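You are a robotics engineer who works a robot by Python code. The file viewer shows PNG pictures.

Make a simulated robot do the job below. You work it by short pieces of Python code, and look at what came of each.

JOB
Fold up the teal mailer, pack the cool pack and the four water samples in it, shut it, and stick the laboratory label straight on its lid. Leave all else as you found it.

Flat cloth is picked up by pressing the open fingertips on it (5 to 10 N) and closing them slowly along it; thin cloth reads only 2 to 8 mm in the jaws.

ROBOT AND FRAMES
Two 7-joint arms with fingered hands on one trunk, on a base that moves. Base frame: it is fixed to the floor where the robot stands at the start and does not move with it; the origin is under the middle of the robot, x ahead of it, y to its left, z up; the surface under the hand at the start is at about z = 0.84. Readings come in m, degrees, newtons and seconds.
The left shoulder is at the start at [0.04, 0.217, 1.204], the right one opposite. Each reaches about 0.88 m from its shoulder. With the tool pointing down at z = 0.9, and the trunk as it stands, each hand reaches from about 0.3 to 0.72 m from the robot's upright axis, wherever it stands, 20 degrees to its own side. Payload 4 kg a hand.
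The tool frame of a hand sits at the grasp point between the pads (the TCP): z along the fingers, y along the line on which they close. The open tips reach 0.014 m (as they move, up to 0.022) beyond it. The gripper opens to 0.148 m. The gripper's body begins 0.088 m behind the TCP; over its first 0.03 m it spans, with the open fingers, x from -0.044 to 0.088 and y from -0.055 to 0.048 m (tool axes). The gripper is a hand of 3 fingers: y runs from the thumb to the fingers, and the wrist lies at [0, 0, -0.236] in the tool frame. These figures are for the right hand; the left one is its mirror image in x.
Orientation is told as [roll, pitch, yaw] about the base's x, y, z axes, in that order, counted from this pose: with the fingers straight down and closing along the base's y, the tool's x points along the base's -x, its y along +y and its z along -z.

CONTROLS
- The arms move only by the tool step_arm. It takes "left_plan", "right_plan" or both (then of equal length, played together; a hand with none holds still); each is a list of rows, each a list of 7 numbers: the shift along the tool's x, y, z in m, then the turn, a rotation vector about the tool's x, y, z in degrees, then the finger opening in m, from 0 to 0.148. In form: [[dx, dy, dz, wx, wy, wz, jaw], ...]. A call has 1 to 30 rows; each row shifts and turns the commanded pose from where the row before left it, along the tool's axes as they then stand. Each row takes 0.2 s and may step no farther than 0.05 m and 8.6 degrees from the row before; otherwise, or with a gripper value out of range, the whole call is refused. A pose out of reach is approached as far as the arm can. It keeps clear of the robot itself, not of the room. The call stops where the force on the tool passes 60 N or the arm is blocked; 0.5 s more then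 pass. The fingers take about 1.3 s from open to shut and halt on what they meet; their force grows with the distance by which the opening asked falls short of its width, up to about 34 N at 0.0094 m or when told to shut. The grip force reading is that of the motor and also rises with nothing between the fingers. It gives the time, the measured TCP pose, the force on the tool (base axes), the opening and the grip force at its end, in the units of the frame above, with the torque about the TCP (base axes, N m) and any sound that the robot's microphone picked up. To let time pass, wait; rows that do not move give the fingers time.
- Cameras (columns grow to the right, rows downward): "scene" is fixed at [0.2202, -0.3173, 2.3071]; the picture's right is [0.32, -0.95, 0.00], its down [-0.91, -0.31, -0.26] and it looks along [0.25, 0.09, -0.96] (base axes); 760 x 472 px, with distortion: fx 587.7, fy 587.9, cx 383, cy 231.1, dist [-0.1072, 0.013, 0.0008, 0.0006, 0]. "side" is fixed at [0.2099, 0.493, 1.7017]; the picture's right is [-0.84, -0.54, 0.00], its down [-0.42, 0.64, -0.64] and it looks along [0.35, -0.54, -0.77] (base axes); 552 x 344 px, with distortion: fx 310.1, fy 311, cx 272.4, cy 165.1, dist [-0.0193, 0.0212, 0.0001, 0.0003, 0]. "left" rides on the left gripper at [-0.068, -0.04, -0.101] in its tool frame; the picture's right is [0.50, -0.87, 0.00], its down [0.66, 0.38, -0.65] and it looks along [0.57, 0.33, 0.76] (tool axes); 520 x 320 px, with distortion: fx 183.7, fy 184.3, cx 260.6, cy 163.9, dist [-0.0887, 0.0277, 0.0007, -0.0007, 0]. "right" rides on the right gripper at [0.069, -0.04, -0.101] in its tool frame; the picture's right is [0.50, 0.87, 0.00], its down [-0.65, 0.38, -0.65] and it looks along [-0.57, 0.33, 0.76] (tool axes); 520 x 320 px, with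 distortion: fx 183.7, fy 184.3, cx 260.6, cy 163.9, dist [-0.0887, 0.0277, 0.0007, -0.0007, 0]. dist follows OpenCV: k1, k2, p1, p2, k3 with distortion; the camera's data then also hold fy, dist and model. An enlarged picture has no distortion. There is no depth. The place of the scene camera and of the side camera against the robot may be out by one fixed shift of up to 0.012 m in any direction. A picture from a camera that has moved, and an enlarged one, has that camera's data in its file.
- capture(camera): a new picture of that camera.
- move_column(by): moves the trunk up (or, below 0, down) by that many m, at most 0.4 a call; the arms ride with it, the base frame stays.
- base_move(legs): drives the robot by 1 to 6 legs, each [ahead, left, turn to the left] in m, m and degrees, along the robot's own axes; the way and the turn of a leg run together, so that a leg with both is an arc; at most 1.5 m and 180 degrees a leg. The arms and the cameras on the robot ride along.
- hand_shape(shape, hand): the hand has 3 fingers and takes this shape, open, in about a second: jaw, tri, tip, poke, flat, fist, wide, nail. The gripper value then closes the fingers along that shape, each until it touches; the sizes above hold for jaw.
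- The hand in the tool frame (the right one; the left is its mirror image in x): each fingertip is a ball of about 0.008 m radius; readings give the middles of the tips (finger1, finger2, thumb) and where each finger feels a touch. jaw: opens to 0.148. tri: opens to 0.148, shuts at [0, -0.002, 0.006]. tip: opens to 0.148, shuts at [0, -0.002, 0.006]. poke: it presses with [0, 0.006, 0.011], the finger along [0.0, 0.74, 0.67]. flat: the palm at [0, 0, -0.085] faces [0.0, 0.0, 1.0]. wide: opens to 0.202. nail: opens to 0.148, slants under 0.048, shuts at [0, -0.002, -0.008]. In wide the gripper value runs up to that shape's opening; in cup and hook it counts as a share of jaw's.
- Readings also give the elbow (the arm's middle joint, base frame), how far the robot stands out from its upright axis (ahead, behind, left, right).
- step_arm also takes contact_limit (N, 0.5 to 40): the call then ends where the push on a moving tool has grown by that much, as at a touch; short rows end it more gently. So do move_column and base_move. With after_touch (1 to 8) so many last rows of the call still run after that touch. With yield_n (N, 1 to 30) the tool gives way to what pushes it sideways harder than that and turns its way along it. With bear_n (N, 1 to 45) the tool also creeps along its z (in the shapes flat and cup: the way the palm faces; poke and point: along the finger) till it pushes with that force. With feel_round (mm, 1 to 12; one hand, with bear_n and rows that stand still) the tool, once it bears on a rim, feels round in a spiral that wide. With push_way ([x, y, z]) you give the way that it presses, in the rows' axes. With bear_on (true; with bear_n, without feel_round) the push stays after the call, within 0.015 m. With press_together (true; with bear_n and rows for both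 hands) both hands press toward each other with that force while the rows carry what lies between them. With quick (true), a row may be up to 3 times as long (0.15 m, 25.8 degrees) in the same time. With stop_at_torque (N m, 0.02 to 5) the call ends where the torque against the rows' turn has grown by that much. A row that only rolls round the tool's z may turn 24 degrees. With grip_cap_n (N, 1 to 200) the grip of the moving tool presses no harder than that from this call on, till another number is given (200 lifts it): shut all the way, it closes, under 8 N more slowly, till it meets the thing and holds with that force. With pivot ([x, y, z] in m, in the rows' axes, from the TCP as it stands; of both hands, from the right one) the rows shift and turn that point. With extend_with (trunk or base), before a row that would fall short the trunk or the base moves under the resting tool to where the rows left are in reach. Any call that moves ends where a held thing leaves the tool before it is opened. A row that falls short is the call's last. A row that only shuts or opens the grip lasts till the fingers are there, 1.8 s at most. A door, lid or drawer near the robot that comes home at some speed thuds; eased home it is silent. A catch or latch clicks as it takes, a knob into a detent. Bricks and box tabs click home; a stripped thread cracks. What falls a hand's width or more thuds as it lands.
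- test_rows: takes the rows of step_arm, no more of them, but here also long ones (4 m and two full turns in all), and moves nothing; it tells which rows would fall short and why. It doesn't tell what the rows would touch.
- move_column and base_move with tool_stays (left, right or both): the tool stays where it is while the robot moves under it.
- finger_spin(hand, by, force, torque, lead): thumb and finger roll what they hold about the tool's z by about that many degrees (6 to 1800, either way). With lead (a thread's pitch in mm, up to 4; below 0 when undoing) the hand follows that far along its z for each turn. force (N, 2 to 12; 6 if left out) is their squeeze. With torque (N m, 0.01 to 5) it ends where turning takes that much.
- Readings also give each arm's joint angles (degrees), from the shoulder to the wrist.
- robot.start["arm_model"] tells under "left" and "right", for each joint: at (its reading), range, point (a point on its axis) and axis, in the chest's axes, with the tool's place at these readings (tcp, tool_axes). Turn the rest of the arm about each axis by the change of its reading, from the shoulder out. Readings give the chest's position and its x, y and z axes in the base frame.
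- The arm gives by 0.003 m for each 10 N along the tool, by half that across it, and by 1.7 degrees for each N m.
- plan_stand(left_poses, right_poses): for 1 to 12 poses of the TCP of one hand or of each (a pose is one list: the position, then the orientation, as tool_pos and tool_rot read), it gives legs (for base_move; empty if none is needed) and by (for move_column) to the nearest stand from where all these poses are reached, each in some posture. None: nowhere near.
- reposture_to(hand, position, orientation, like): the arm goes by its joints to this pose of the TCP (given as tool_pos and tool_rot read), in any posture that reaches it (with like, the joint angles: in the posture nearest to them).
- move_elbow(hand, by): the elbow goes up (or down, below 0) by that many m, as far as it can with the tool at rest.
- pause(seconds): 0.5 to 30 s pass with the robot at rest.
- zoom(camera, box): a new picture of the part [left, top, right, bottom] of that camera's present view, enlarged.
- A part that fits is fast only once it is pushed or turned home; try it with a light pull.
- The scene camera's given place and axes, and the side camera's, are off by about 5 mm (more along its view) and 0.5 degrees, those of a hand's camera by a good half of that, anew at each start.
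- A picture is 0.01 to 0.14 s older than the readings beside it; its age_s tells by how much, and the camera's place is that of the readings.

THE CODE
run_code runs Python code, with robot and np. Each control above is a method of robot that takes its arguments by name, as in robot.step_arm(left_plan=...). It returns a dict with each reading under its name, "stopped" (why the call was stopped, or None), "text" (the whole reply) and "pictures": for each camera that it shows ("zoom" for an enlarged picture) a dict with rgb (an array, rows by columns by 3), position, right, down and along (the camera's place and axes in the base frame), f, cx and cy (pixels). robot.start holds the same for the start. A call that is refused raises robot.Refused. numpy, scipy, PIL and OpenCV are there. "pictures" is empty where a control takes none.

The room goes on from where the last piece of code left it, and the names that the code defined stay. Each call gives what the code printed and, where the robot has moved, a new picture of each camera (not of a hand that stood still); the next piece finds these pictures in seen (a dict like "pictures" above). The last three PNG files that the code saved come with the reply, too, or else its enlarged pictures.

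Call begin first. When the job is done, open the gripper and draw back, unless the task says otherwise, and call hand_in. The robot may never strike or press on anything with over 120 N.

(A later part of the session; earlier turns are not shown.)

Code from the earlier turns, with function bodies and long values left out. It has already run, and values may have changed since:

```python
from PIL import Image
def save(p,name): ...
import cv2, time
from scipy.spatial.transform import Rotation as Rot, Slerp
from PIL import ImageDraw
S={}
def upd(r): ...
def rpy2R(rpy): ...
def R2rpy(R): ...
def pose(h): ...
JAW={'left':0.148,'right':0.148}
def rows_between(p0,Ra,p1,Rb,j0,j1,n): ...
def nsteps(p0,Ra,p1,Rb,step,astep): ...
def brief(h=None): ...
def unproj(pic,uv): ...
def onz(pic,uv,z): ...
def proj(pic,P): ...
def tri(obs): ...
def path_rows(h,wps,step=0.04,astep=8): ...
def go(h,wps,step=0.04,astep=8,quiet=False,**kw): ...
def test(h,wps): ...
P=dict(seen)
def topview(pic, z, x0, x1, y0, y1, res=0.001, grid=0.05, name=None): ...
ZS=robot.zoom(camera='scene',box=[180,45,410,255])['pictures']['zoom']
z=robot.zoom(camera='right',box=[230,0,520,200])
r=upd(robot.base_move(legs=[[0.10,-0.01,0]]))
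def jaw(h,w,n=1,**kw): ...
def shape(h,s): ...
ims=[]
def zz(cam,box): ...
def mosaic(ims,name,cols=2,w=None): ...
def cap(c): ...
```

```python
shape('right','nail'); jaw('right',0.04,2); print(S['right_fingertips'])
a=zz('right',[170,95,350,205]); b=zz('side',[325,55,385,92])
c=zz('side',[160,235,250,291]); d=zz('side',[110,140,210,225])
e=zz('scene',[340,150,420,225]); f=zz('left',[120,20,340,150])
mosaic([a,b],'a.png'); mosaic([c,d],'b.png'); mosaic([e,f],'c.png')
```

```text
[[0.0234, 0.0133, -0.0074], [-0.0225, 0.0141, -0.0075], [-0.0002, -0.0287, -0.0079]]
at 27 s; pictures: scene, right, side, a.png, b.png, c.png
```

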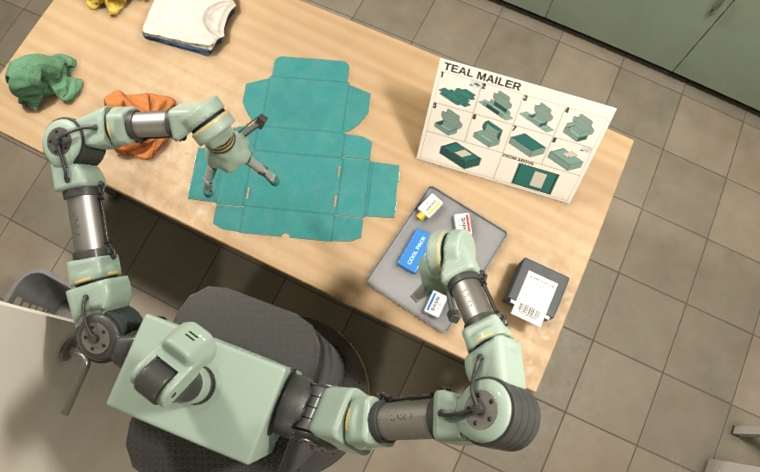

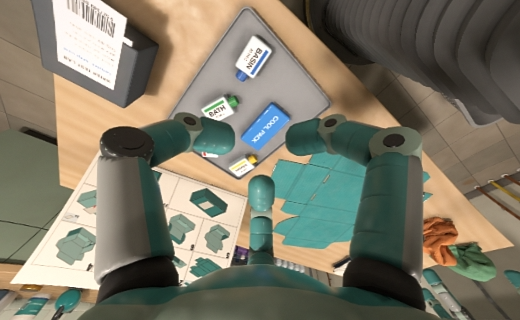

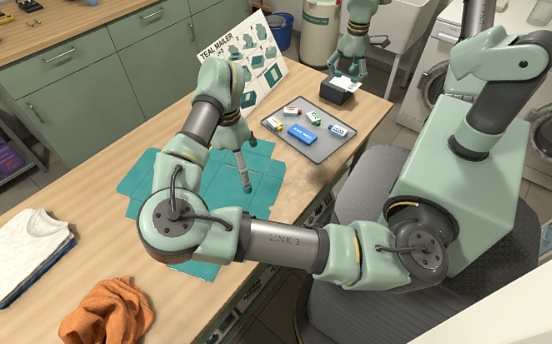

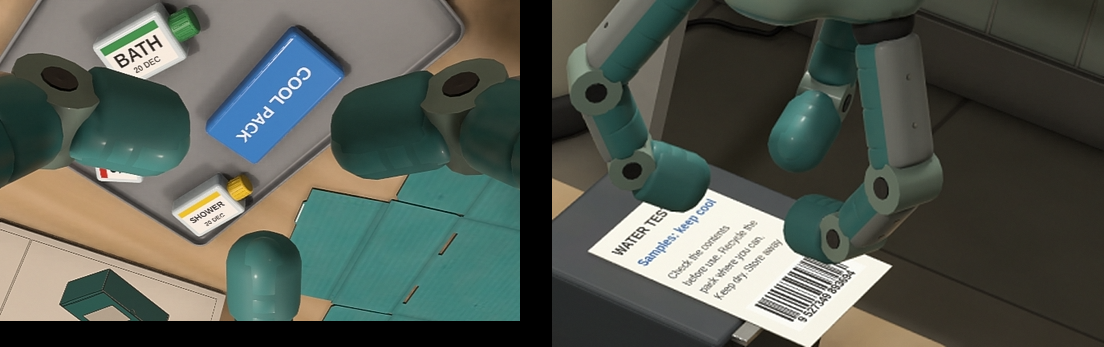

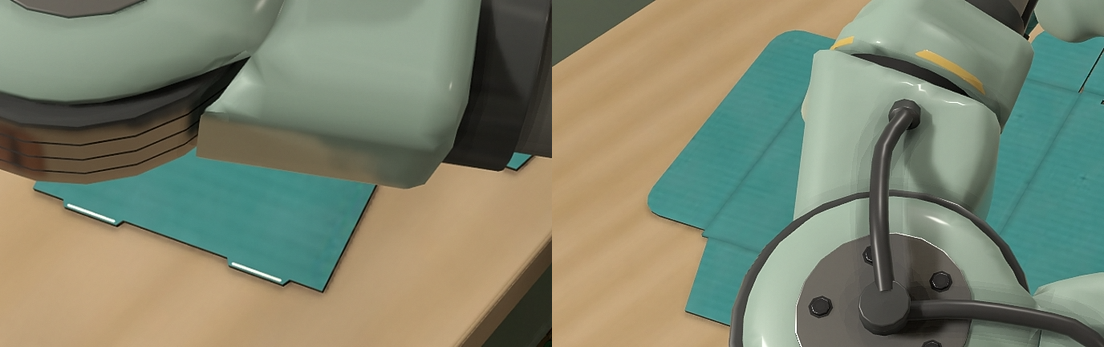

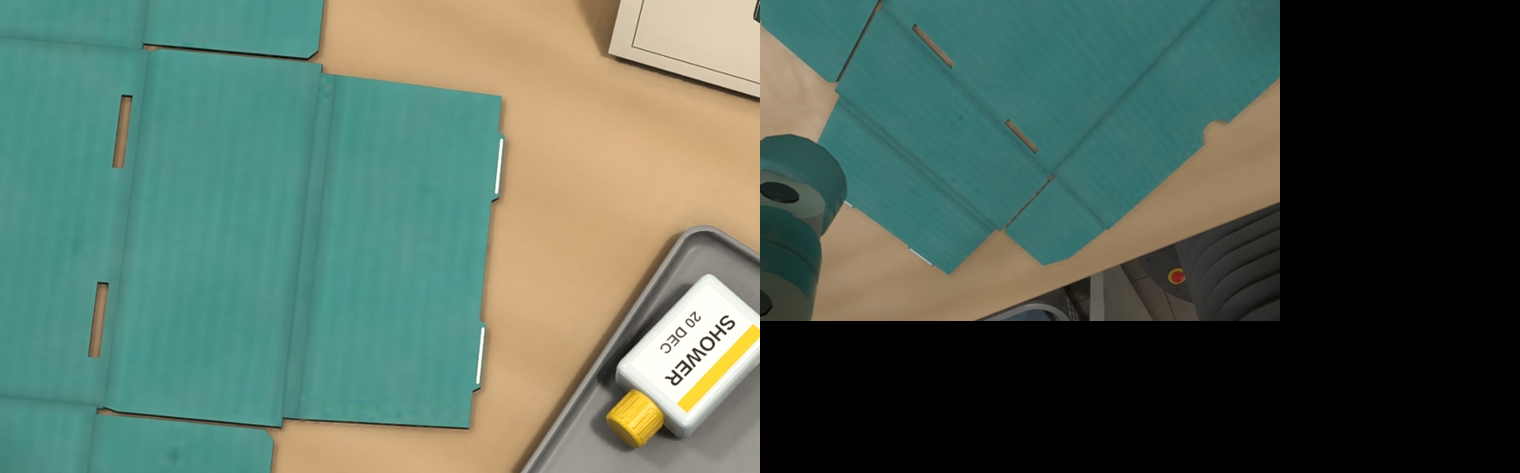

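```python
def tips(h):
    p,R=pose(h); return (p+np.array(S[h+'_fingertips'])@R.T).round(4)
def extra(r):
    keep=[l for l in r['text'].split('\n') if not any(l.startswith(k) for k in ('clock','left_','right_','trunk travel','robot x','stands out','chest','stops so far')) or 'touch' in l or 'feel' in l]
    print(' | '.join(keep))
def down(h,d,lim=3,step=0.004,vec=(0,0,-1),**kw):
    p,R=pose(h)
    r=go(h,[(p+np.array(vec)*d,)],step=step,contact_limit=lim,**kw); extra(r); return r
jaw('left',0.04,2)
go('left',[([0.65,0.12,1.0],[0,0,0]),([0.65,0.12,0.885],)])
jaw('right',0.048)
test('right',[([0.49,-0.10,1.0],[0,0,-77]),([0.49,-0.10,0.87],)])
r=down('left',0.05); print(tips('left'))
```

```text
L p [0.6497, 0.1206, 0.8854] r [-0.1, -0.1, 0.1] F [0.1, -0.6, 0.7] w 0.0389 g 0.1
right hand would fall short: row 2, 3 (row 2: joint 2, 7 at its end (1 is at the shoulder); short by 0.135 m and 39.0 degrees; another posture of the arm reaches the last pose; with extend_with the robot looks for a place from which the rows are in reach)
right fingertips at the last pose, as now bent (base frame): [[0.501, -0.07, 0.877], [0.513, -0.124, 0.877], [0.46, -0.108, 0.877]]
STOPPED: stopped in row 10 (left hand): the force on the tool changed by as much as was asked; the commanded pose now lies on the row's line, as far along as the tool got
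L p [0.6503, 0.12, 0.8582] r [0.0, 0.0, 0.3] F [-0.5, 0.3, 1.1] w 0.0396 g 0.1
left_touch: [[-0.0226, 0.0128, 0.0154], [0.0242, 0.0132, 0.0149], -] | left joints allow a turn about the tool's z of: [120.0, -250.0] | stopped in row 10 (left hand): the force on the tool changed by as much as was asked; the commanded pose now lies on the row's line, as far along as the tool got
[[0.6746 0.1339 0.8522]
 [0.6267 0.1346 0.8525]
 [0.6505 0.0924 0.8525]]
at 35 s; pictures: scene, right, left, side
```

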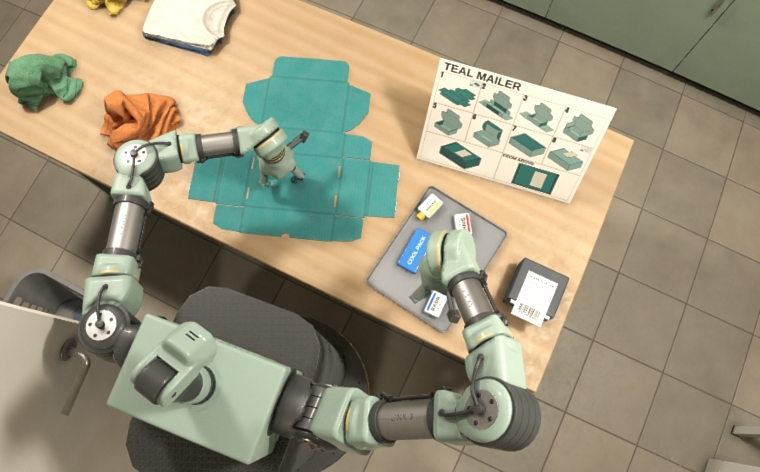

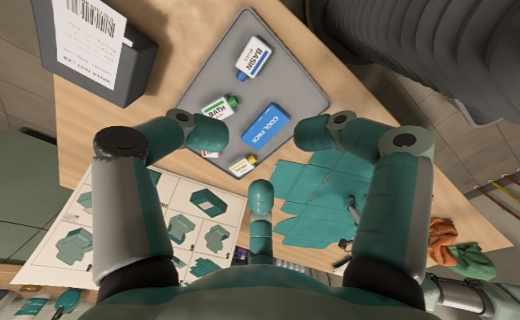

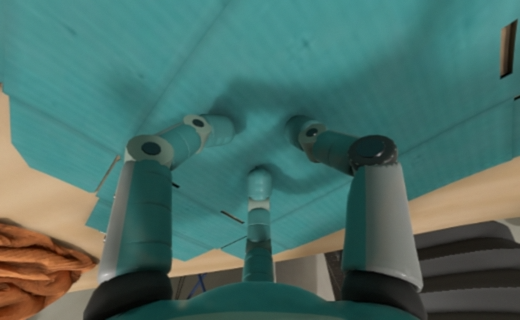

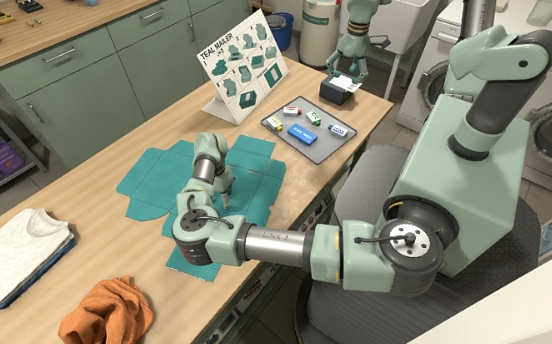

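```python
from scipy.optimize import least_squares
AM=robot.start['arm_model']
def fk(h,q,full=False):
    m=AM[h];R=np.eye(3);t=np.zeros(3);pts=[]
    for i in range(7):
        a=np.array(m['axis'][i]);a=a/np.linalg.norm(a);p=np.array(m['point'][i])
        pts.append(R@p+t)
        Ri=Rot.from_rotvec(a*np.radians(q[i]-m['at'][i])).as_matrix()
        t=t+R@(p-Ri@p);R=R@Ri
    C=np.array(S['chest axes']).T;c=np.array(S['chest position'])
    p=C@(R@np.array(m['tcp'])+t)+c; Rt=C@R@np.array(m['tool_axes']).T
    if full: return p,Rt,np.array([C@x+c for x in pts])
    return p,Rt
for h in('left','right'):
    p,R=fk(h,S[h+'_joint angles']);print(p.round(4),R2rpy(R).round(1),S[h+'_tool_pos'])
def ik(h,p,R,q0,wq=1e-5):
    if np.ndim(R)==1:R=rpy2R(R)
    rg=np.array(AM[h]['range']);q0=np.clip(q0,rg[:,0]+1,rg[:,1]-1)
    def f(q):
        pp,RR=fk(h,q);return np.r_[pp-p,0.3*Rot.from_matrix(RR@R.T).as_rotvec(),wq*(q-q0)]
    s=least_squares(f,q0,bounds=(rg[:,0],rg[:,1]),max_nfev=60)
    return s.x,np.linalg.norm(s.fun[:6])
def iks(h,p,R,n=20,seed=0):
    rg=np.array(AM[h]['range']);rs=np.random.RandomState(seed);out=[]
    for i in range(n):
        q,e=ik(h,np.array(p),R,rg[:,0]+(rg[:,1]-rg[:,0])*(0.15+0.7*rs.rand(7)))
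        if e<0.002: out.append((min((q-rg[:,0]).min(),(rg[:,1]-q).min()),q))
    out.sort(key=lambda x:-x[0]);return out
t0=time.time()
for m,q in iks('right',[0.55,-0.05,0.9],[0,0,0]): print(round(m),q.round(),fk('right',q,True)[2][3].round(2))
print(time.time()-t0, S['left_joint angles'])
```

```text
[0.6466 0.1209 0.8616] [-0.  -0.2  0.2] [0.6503, 0.12, 0.8582]
[ 0.4663 -0.3434  1.1142] [ 0.1 -0.2 -0.1] [0.4701, -0.3449, 1.1103]
41 [  77.   20.  -85.  103.  115. -114.   30.] [ 0.48 -0.32  1.13]
41 [  80.   20.  -90.  103.  115. -108.   28.] [ 0.49 -0.32  1.15]
41 [  72.   19.  -78.  103.  117. -123.   33.] [ 0.48 -0.32  1.1 ]
40 [  71.   19.  -77.  103.  117. -124.   34.] [ 0.48 -0.32  1.1 ]
35 [  96.   17. -112.  103.  115.  -82.   18.] [ 0.5  -0.31  1.24]
30 [ 100.   15. -117.  103.  116.  -76.   16.] [ 0.5  -0.3   1.25]
25 [  77.   20.  -86.  103. -139.  113.  135.] [ 0.48 -0.32  1.13]
19 [ 100.   15. -117.  103. -107.   76.  153.] [ 0.5  -0.3   1.25]
4.999166965484619 [80.3, 25.8, -94.2, 83.0, -127.2, 96.6, -60.8]
at 35 s; pictures: none, as the robot has not moved
```

```python
q,e=ik('right',np.array([0.48,-0.30,1.13]),[0,0,0],np.array([90,30,-90,103,115,-108,28.]));print(q.round(),e,fk('right',q,True)[2].round(2))
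r=upd(robot.reposture_to(hand='right',position=[0.48,-0.30,1.13],orientation=[0,0,0],like=[float(x) for x in q]));brief();extra(r);print(S['right_joint angles'],S['right_elbow'])
test('right',[([0.49,-0.10,1.0],[0,0,-77]),([0.49,-0.10,0.87],)])
```

```text
[ 116.   59.  -91.  119.  157. -127.   17.] 1.7323080064186178e-06 [[ 0.14 -0.16  1.21]
 [ 0.14 -0.23  1.21]
 [ 0.19 -0.32  1.23]
 [ 0.33 -0.53  1.3 ]
 [ 0.39 -0.46  1.33]
 [ 0.48 -0.3   1.37]
 [ 0.48 -0.3   1.31]]
L p [0.6503, 0.12, 0.8581] r [0.0, 0.0, 0.3] F [0.5, 0.4, 0.1] w 0.0403 g 0.1
R p [0.4801, -0.3008, 1.1295] r [0.2, 0.1, -0.2] F [0.8, -0.4, 0.6] w 0.0488 g 0.1
left_touch: [[-0.0232, 0.0149, 0.0149], -, -]
[117.2, 59.6, -91.8, 120.3, 157.7, -126.5, 17.6] [0.3256, -0.5233, 1.3009]
every row is in reach
right fingertips at the last pose, as now bent (base frame): [[0.499, -0.069, 0.878], [0.512, -0.124, 0.878], [0.458, -0.107, 0.878]]
at 42 s; pictures: scene, right, side
```

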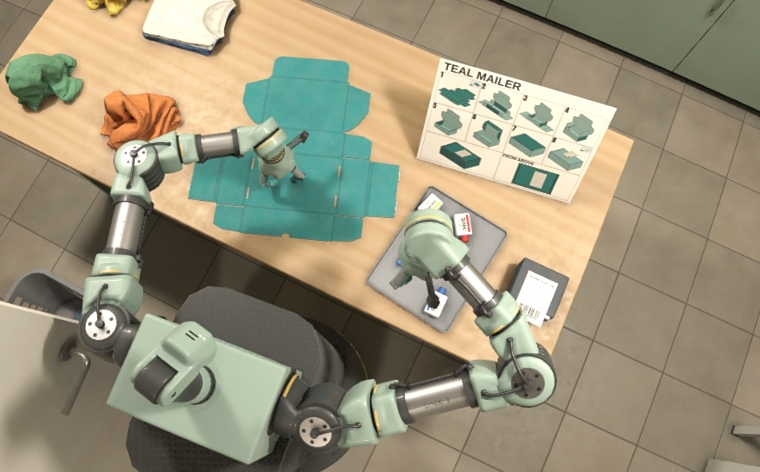

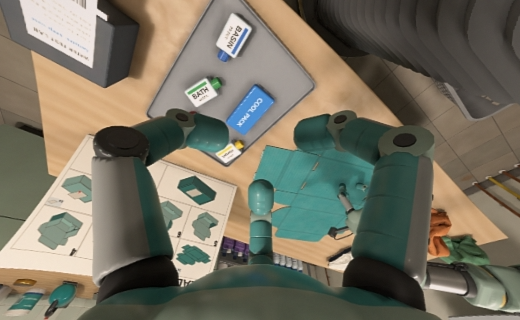

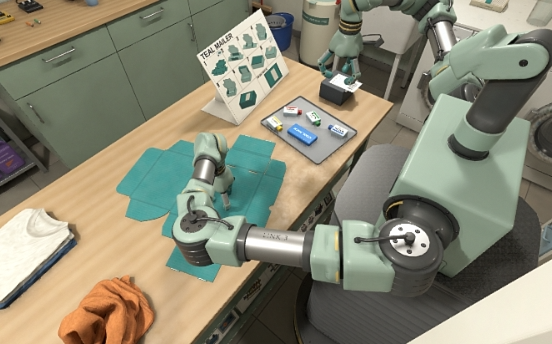

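```python
go('right',[([0.475,-0.05,1.0],[0,0,-77]),([0.475,-0.05,0.865],)])
r=down('right',0.04,step=0.002); print(tips('right'))
a=zz('right',[130,80,390,240]); b=zz('scene',[280,200,380,262]); mosaic([a,b],'a.png')
```

```text
R p [0.4755, -0.049, 0.866] r [0.0, 0.1, -76.8] F [0.7, -0.6, 0.1] w 0.0488 g 0.1
STOPPED: stopped in row 15 (right hand): the force on the tool changed by as much as was asked; the commanded pose now lies on the row's line, as far along as the tool got
R p [0.4741, -0.0499, 0.8399] r [0.1, 0.1, -76.8] F [-0.7, 0.2, 0.8] w 0.0484 g 0.0
right_touch: [[0.0225, 0.0145, -0.0002], [-0.0241, 0.0136, -0.0004], -] | right joints allow a turn about the tool's z of: [60.0, -290.0] | stopped in row 15 (right hand): the force on the tool changed by as much as was asked; the commanded pose now lies on the row's line, as far along as the tool got
[[ 0.4833 -0.0188  0.8484]
 [ 0.4965 -0.0733  0.8474]
 [ 0.4428 -0.058   0.8475]]
at 49 s; pictures: scene, right, side, a.png
```

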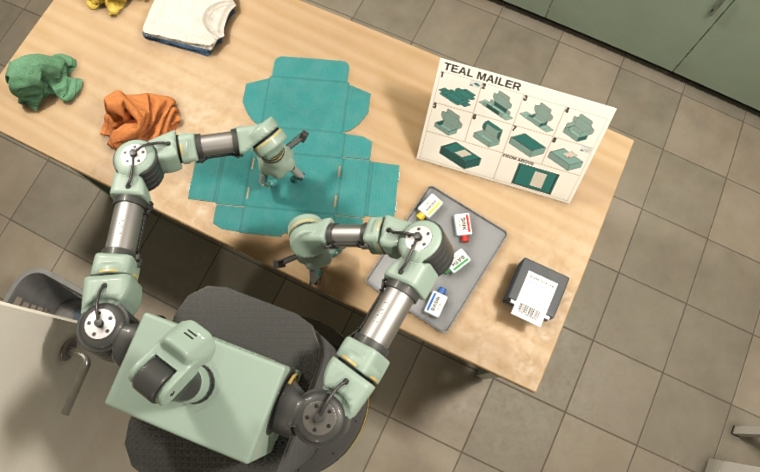

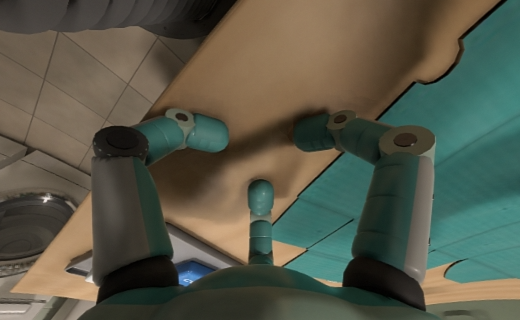

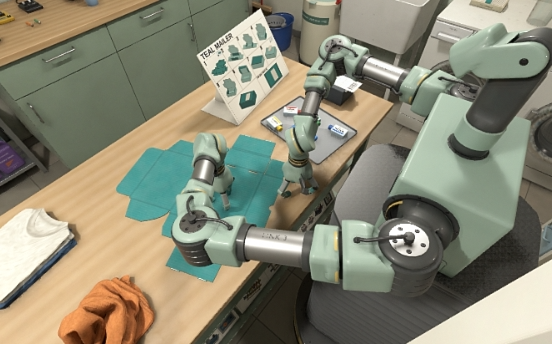

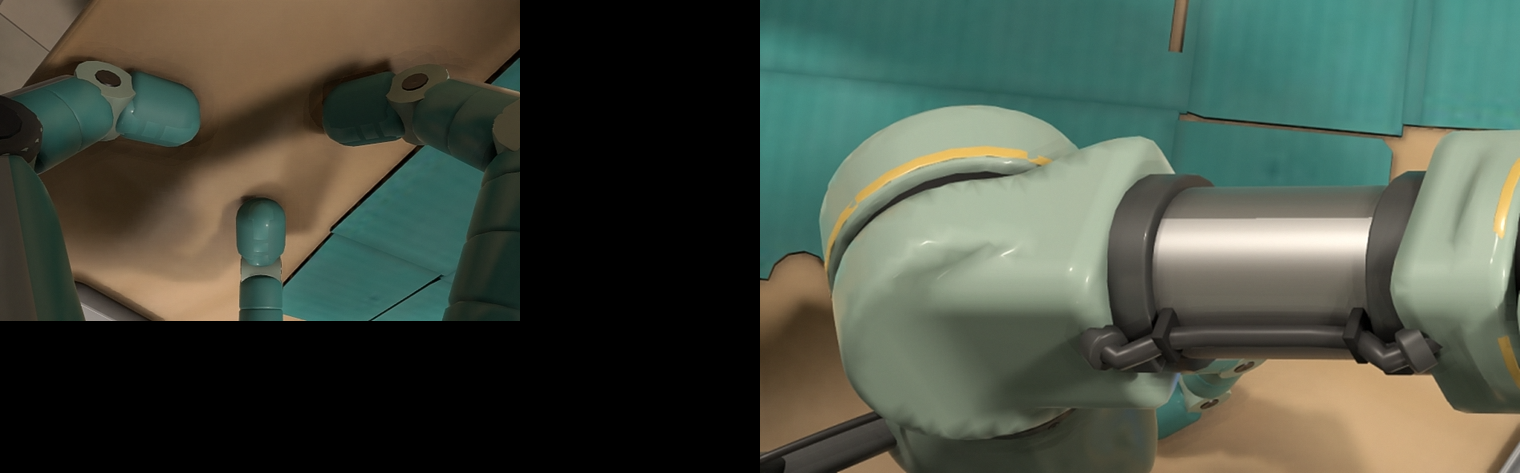

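```python
print(onz(seen['right'],[(415,82),(461,38),(301,196)],0.843).round(4))
print(onz(ZS,[(355,431),(372,433),(466,442)],0.843).round(4))
def press(h,f,n=4,**kw):
    r=upd(robot.step_arm(**{h+'_plan':[[0,0,0,0,0,0,JAW[h]]]*n},bear_n=f,**kw)); brief(h); extra(r); return r
press('left',10,bear_on=True)
def rotw(axis,deg): 
    a=np.array(axis,float); return Rot.from_rotvec(a/np.linalg.norm(a)*np.radians(deg)).as_matrix()
def frame(th):
    t=np.radians(th); return np.array([np.cos(t),np.sin(t),0]),np.array([-np.sin(t),np.cos(t),0])
Z=np.array([0,0,1.])
u,v=frame(13)
Rr=rotw(v,-6)@rpy2R([0,0,-77])
th=np.array([0,-0.032,-0.008])
T=np.array([0.497,-0.03,0.852])
go('right',[([0.475,-0.05,0.86],),(T-Rr@th+[0,0,0.008],Rr),(T-Rr@th,)],step=0.02)
print(tips('right'))
r=down('right',0.012,step=0.001,lim=2); print(tips('right'))
a=zz('right',[130,80,390,240]); save(a,'a.png')
```

```text
[[ 0.5009  0.0436  0.843 ]
 [ 0.4952  0.065   0.843 ]
 [ 0.5297 -0.0582  0.843 ]]
[[ 0.4994  0.0556  0.843 ]
 [ 0.5036  0.0358  0.843 ]
 [ 0.5291 -0.0721  0.843 ]]
L p [0.6519, 0.1212, 0.857] r [-0.1, 0.0, 0.3] F [-2.3, 1.6, 11.5] w 0.041 g 0.2
left_touch: [[-0.0238, 0.013, 0.0143], [0.0235, 0.0139, 0.0149], [0.0003, -0.0303, 0.0145]] | right_touch: [[0.025, 0.0129, 0.0013], -, -] | left joints allow a turn about the tool's z of: [120.0, -250.0]
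R p [0.5291, -0.023, 0.8468] r [6.0, -0.4, -77.2] F [0.5, 0.1, -0.4] w 0.0487 g 0.0
[[ 0.5376  0.0079  0.8566]
 [ 0.5505 -0.0467  0.8562]
 [ 0.4971 -0.0309  0.8511]]
STOPPED: stopped in row 8 (right hand): the force on the tool changed by as much as was asked; the commanded pose now lies on the row's line, as far along as the tool got
R p [0.5284, -0.0227, 0.8431] r [6.0, -0.4, -77.2] F [0.4, -1.1, 1.6] w 0.0487 g 0.1
left_touch: [[-0.0241, 0.0138, 0.0154], [0.023, 0.0125, 0.0147], [-0.0014, -0.0312, 0.0149]] | right_touch: [-, -, [-0.0001, -0.0322, -0.0013]] | right joints allow a turn about the tool's z of: [60.0, -280.0] | stopped in row 8 (right hand): the force on the tool changed by as much as was asked; the commanded pose now lies on the row's line, as far along as the tool got
[[ 0.5369  0.0082  0.8529]
 [ 0.5498 -0.0464  0.8525]
 [ 0.4964 -0.0306  0.8474]]
at 55 s; pictures: scene, right, side, a.png
```

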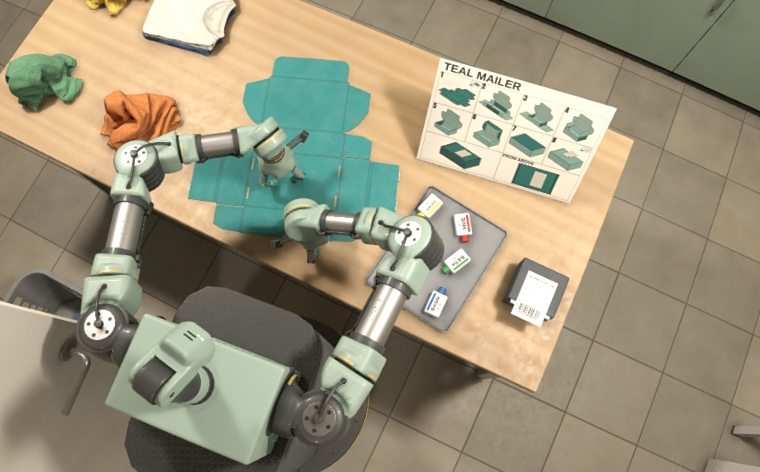

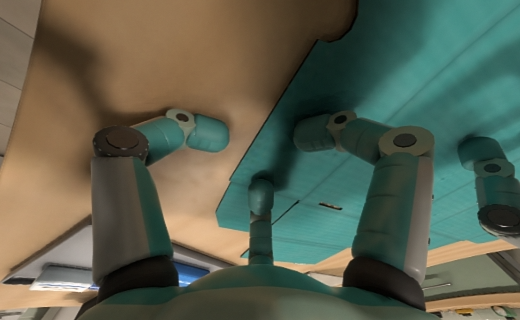

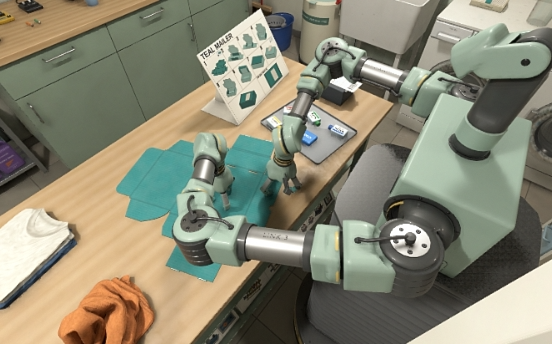

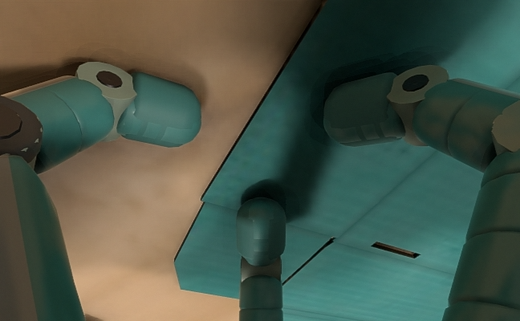

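```python
ims=[]
for i in range(3):
    r=down('right',0.009,step=0.002,lim=6,vec=u); print(tips('right')[2],S['left_contact_force'])
    ims.append(zz('right',[170,95,350,205]))
    if r['stopped']: break
mosaic(ims,'a.png')
```

```text
R p [0.5363, -0.0213, 0.8436] r [5.7, -0.4, -77.3] F [-1.4, 0.4, 3.6] w 0.0489 g 0.1
left_touch: [[-0.0224, 0.0123, 0.0157], [0.0242, 0.0123, 0.0146], -] | right_touch: [-, -, [0.0013, -0.0327, 0.0011]] | right joints allow a turn about the tool's z of: [70.0, -280.0]
[ 0.5034 -0.0281  0.8476] [-0.8, 1.3, 9.3]
R p [0.545, -0.0198, 0.8432] r [5.8, -0.4, -77.2] F [-1.2, -1.9, 3.2] w 0.0489 g 0.0
left_touch: [[-0.0231, 0.0137, 0.0151], [0.0233, 0.0131, 0.015], -] | right_touch: [-, -, [0.0017, -0.0313, 0.0009]] | right joints allow a turn about the tool's z of: [70.0, -280.0]
[ 0.5141 -0.0265  0.8462] [-2.2, 1.9, 10.6]
STOPPED: stopped in row 5 (right hand): the force on the tool changed by as much as was asked; the commanded pose now lies on the row's line, as far along as the tool got
R p [0.5486, -0.0192, 0.8445] r [5.7, -0.3, -77.1] F [-4.3, -2.6, 3.7] w 0.0489 g 0.0
left_touch: [[-0.0241, 0.0142, 0.0145], [0.0221, 0.0124, 0.0145], -] | right_touch: [-, -, [-0.0002, -0.0259, -0.0007]] | right joints allow a turn about the tool's z of: [70.0, -280.0] | stopped in row 5 (right hand): the force on the tool changed by as much as was asked; the commanded pose now lies on the row's line, as far along as the tool got
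[ 0.5177 -0.0266  0.8488] [0.2, 0.6, 9.1]
at 59 s; pictures: scene, right, side, a.png
```

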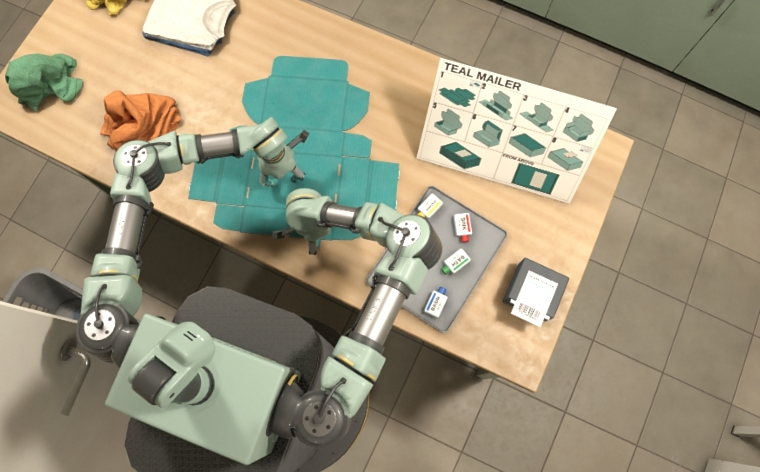

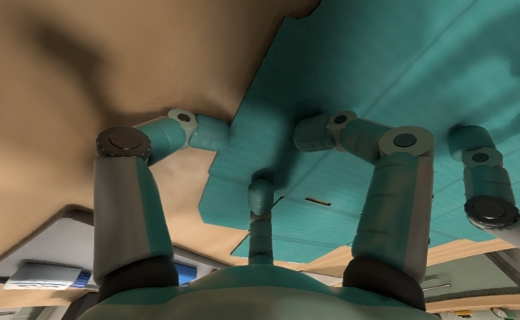

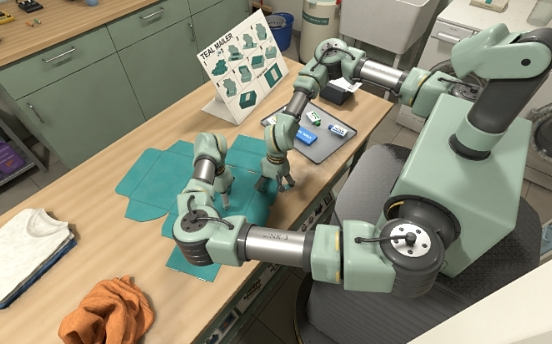

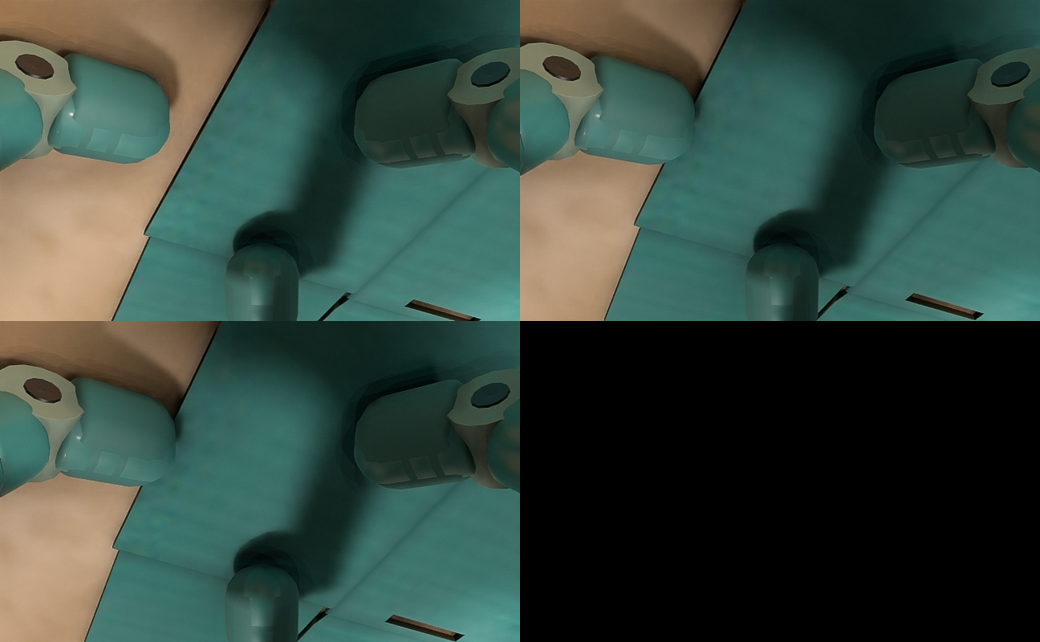

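```python
ims=[]
for i in range(3):
    r=down('right',0.004,step=0.002,lim=6,vec=Z+0.25*u); print(tips('right')[2],S['left_contact_force'])
    ims.append(zz('right',[170,95,350,205]))
mosaic(ims,'a.png')
```

```text
R p [0.5495, -0.0186, 0.8467] r [5.8, -0.3, -77.4] F [-2.6, -1.6, 1.3] w 0.0489 g 0.0
left_touch: [[-0.0238, 0.0134, 0.0149], [0.0235, 0.0124, 0.0147], -] | right_touch: [-, -, [0.0003, -0.0274, 0.0006]] | right joints allow a turn about the tool's z of: [70.0, -280.0]
[ 0.5175 -0.0253  0.8495] [1.1, 0.4, 10.8]
R p [0.5521, -0.0186, 0.8487] r [6.1, -0.4, -77.2] F [-2.9, -0.6, -0.3] w 0.0489 g 0.1
left_touch: [[-0.023, 0.0139, 0.0142], [0.0233, 0.0129, 0.0147], -] | right_touch: [-, -, [0.0043, -0.0303, 0.0022]] | right joints allow a turn about the tool's z of: [70.0, -280.0]
[ 0.5186 -0.0265  0.8496] [0.8, 0.6, 9.2]
R p [0.5533, -0.0179, 0.8543] r [6.2, -0.4, -77.2] F [0.5, 0.7, 0.5] w 0.0489 g 0.1
left_touch: [[-0.023, 0.0137, 0.0144], [0.0237, 0.0135, 0.0157], -] | right joints allow a turn about the tool's z of: [70.0, -280.0]
[ 0.5224 -0.0249  0.8573] [0.4, 0.5, 9.2]
at 63 s; pictures: scene, right, side, a.png
```

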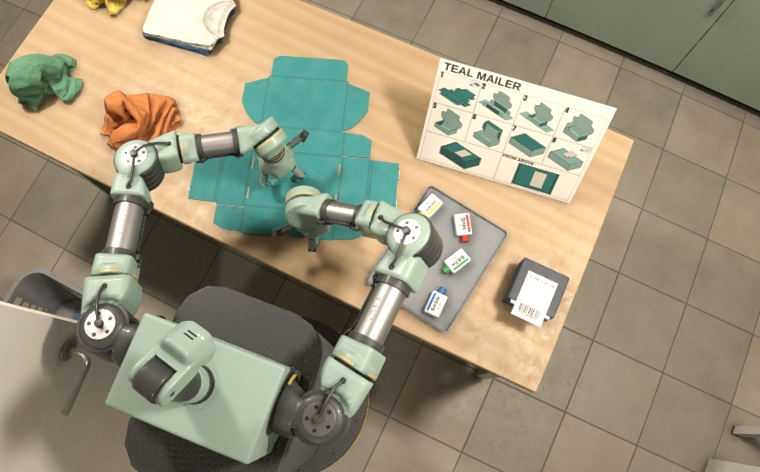

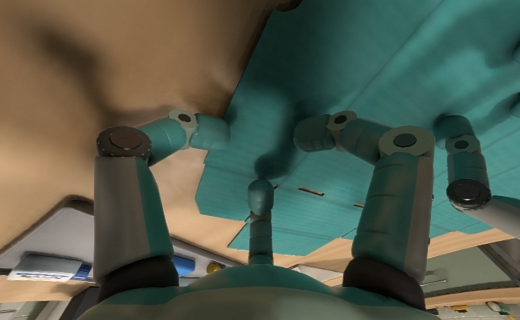

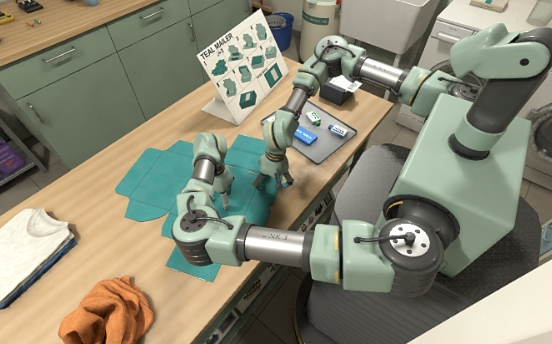

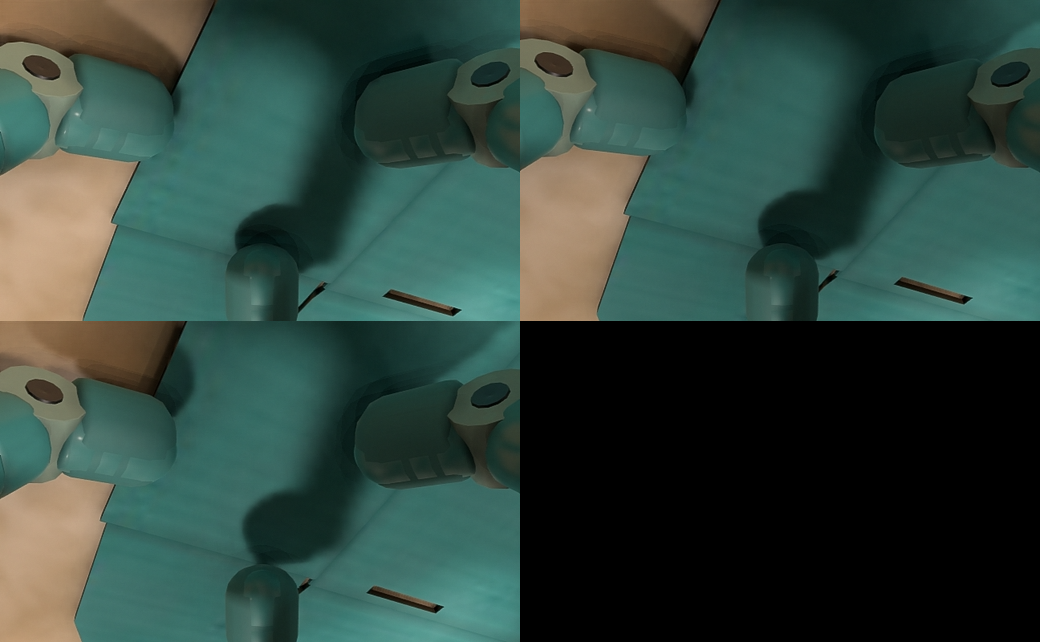

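```python
go('right',[([0.53,-0.04,0.96],[0,0,-77]),([0.50,-0.30,1.05],[0,0,-40])])
def fv(pic,o,th,z,u0,u1,v0,v1,res=0.0006,grid=0.02,off=(0,0,0)):
    uu,vv=frame(th)
    us=np.arange(u1,u0,-res); vs=np.arange(v1,v0,-res)
    U,V=np.meshgrid(us,vs,indexing='ij')
    Pw=np.array([o[0],o[1],z])+U.reshape(-1,1)*uu+V.reshape(-1,1)*vv-np.array(off)
    uv=proj(pic,Pw).reshape(*U.shape,2).astype(np.float32)
    I=Image.fromarray(cv2.remap(np.asarray(pic['rgb']).astype(np.uint8),uv[...,0],uv[...,1],cv2.INTER_CUBIC));d=ImageDraw.Draw(I)
    if grid:
        for a in np.arange(np.ceil(u0/grid)*grid,u1,grid):
            y=(u1-a)/res; d.text((2,y-5),'%d'%round(a*1000),fill='red')
            for b in np.arange(np.ceil(v0/grid)*grid,v1,grid):
                x=(v1-b)/res; d.line([(x-1,y),(x+1,y)],fill='red'); d.line([(x,y-1),(x,y+1)],fill='red')
        for b in np.arange(np.ceil(v0/grid)*grid,v1,grid):
            d.text(((v1-b)/res-8,2),'%d'%round(b*1000),fill='red')
    return I
fv(ZS,(0.650,0.081),13.2,0.843,-0.17,0.40,-0.30,0.30,res=0.0005).save('a.png')
sc=cap('scene');sd=cap('side')
save(zz('scene',[110,250,390,430]),'b.png');save(zz('side',[290,120,480,300]),'c.png')
```

```text
R p [0.5011, -0.3001, 1.0511] r [0.1, 0.0, -39.9] F [-0.3, -0.7, -0.3] w 0.0488 g 0.1
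at 67 s; pictures: scene, right, side, a.png, b.png, c.png
```

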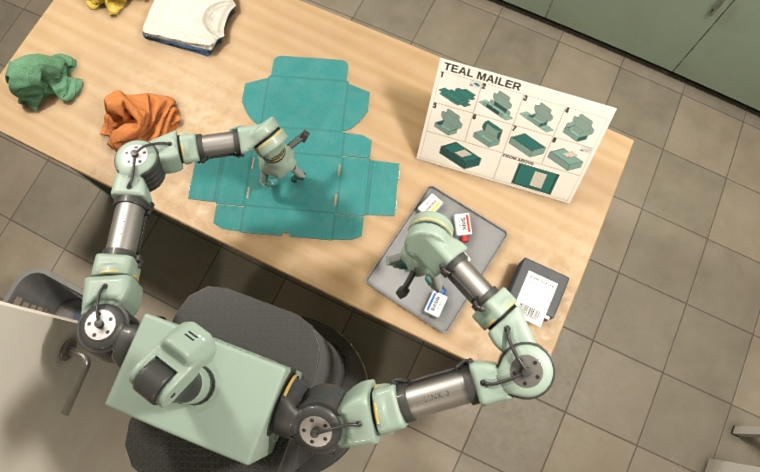

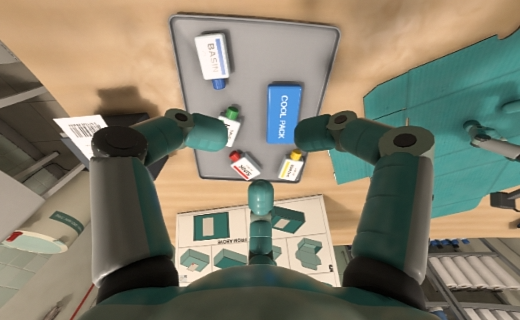

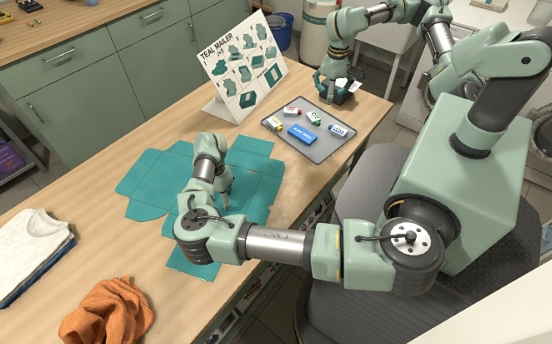

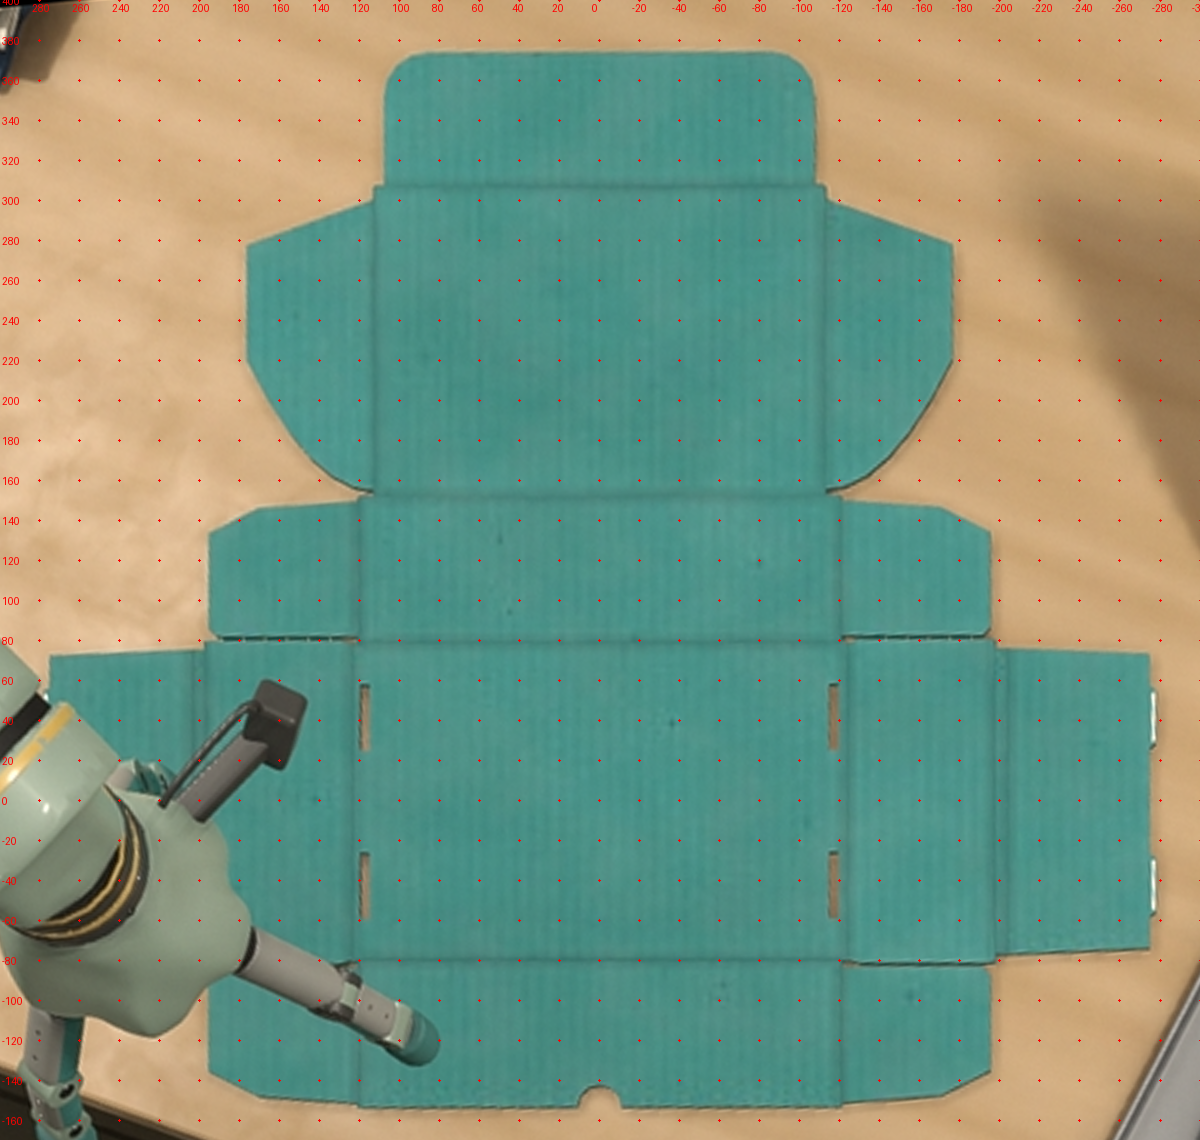

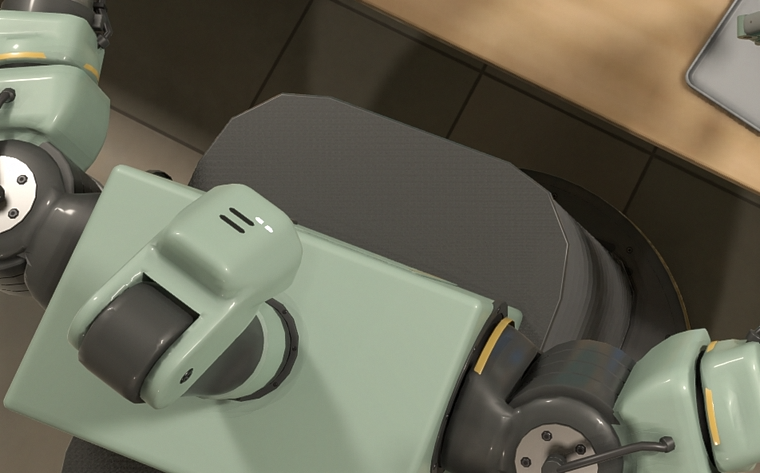

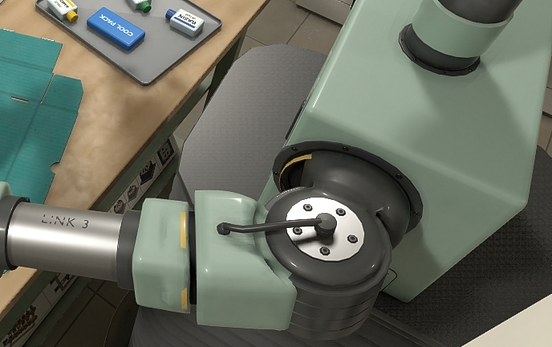

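```python
a=zz('scene',[110,250,390,430]);b=zz('side',[290,120,480,300])
for z in (0.9,0.95,1.0,1.05):
    print(z,onz(a,[(330,97),(505,163),(550,193),(568,242)],z)[:,:2].round(3).tolist(),onz(b,[(180,160),(215,85),(243,50),(290,43)],z)[:,:2].round(3).tolist())
print(onz(sc,[(240,250),(400,326),(537,390)],0.84))
print(onz(seen['right'],[(215,5),(300,2),(430,3)],0.84))
```

```text
0.9 [[0.323, 0.122], [0.319, -0.06], [0.306, -0.11], [0.269, -0.142]] [[0.329, -0.047], [0.344, -0.221], [0.335, -0.328], [0.268, -0.393]]
0.95 [[0.319, 0.106], [0.315, -0.069], [0.303, -0.117], [0.267, -0.148]] [[0.321, -0.013], [0.336, -0.177], [0.327, -0.277], [0.264, -0.337]]
1.0 [[0.316, 0.09], [0.312, -0.078], [0.3, -0.125], [0.266, -0.155]] [[0.314, 0.021], [0.328, -0.132], [0.319, -0.226], [0.261, -0.282]]
1.05 [[0.312, 0.075], [0.308, -0.087], [0.297, -0.132], [0.264, -0.161]] [[0.306, 0.054], [0.319, -0.088], [0.311, -0.174], [0.257, -0.227]]
[[ 0.43088538  0.14526154  0.84      ]
 [ 0.38099277 -0.30686839  0.84      ]
 [ 0.33996954 -0.67391251  0.84      ]]
[[ 0.40601957 -0.34508313  0.84      ]
 [ 0.42231104 -0.23387642  0.84      ]
 [ 0.45117491 -0.06275564  0.84      ]]
at 67 s; pictures: 091_zoom.png, 092_zoom.png
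```

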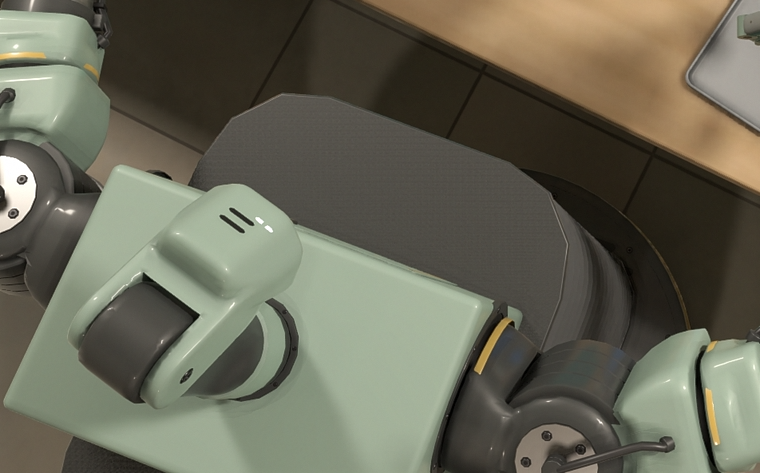

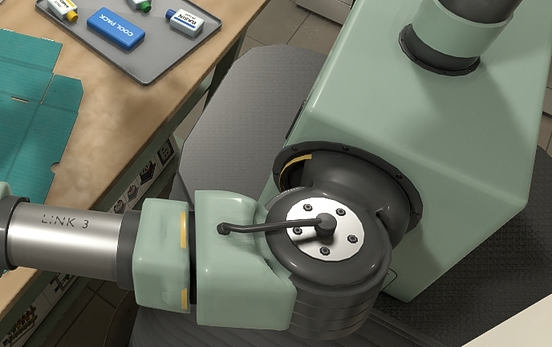

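```python
go('left',[([0.652,0.121,0.885],),([0.655,0.095,0.885],[0,0,14],0.10,4)],step=0.02)
jaw('left',0.10,2)
down('left',0.035,step=0.003)
press('left',8)
p,R=pose('left')
rows=rows_between(p,R,[0.538,0.14,p[2]],rpy2R([0,0,0]),0.10,0.10,16)
r=upd(robot.step_arm(left_plan=rows,bear_n=8));brief('left');extra(r);print(S['left_elbow'],S['left_joint angles'])
```

```text
L p [0.6536, 0.0945, 0.8792] r [-0.2, 0.2, 14.2] F [-0.8, -0.9, 1.0] w 0.097 g 0.1
STOPPED: stopped in row 10 (left hand): the force on the tool changed by as much as was asked; the commanded pose now lies on the row's line, as far along as the tool got
L p [0.6533, 0.0957, 0.8579] r [-0.1, 0.1, 14.2] F [0.7, 0.2, 2.9] w 0.0999 g 0.1
left_touch: [[-0.0534, 0.0289, 0.0142], -, -] | left joints allow a turn about the tool's z of: [130.0, -240.0] | stopped in row 10 (left hand): the force on the tool changed by as much as was asked; the commanded pose now lies on the row's line, as far along as the tool got
L p [0.6536, 0.0962, 0.8573] r [-0.1, 0.0, 14.3] F [-1.8, 0.2, 8.1] w 0.0995 g 0.1
left_touch: [[-0.0521, 0.0292, 0.0146], [0.0537, 0.0299, 0.015], -] | left joints allow a turn about the tool's z of: [130.0, -240.0]
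L p [0.5408, 0.14, 0.8565] r [0.3, -0.1, -0.4] F [2.3, -0.6, 6.4] w 0.0993 g 0.0
left_touch: [[-0.0524, 0.0314, 0.0141], [0.0511, 0.0285, 0.0145], -] | left joints allow a turn about the tool's z of: [140.0, -240.0]
[0.4455, 0.3997, 1.1454] [78.4, 36.6, -96.3, 111.6, -133.8, 97.8, -43.5]
at 76 s; pictures: scene, left, side
```

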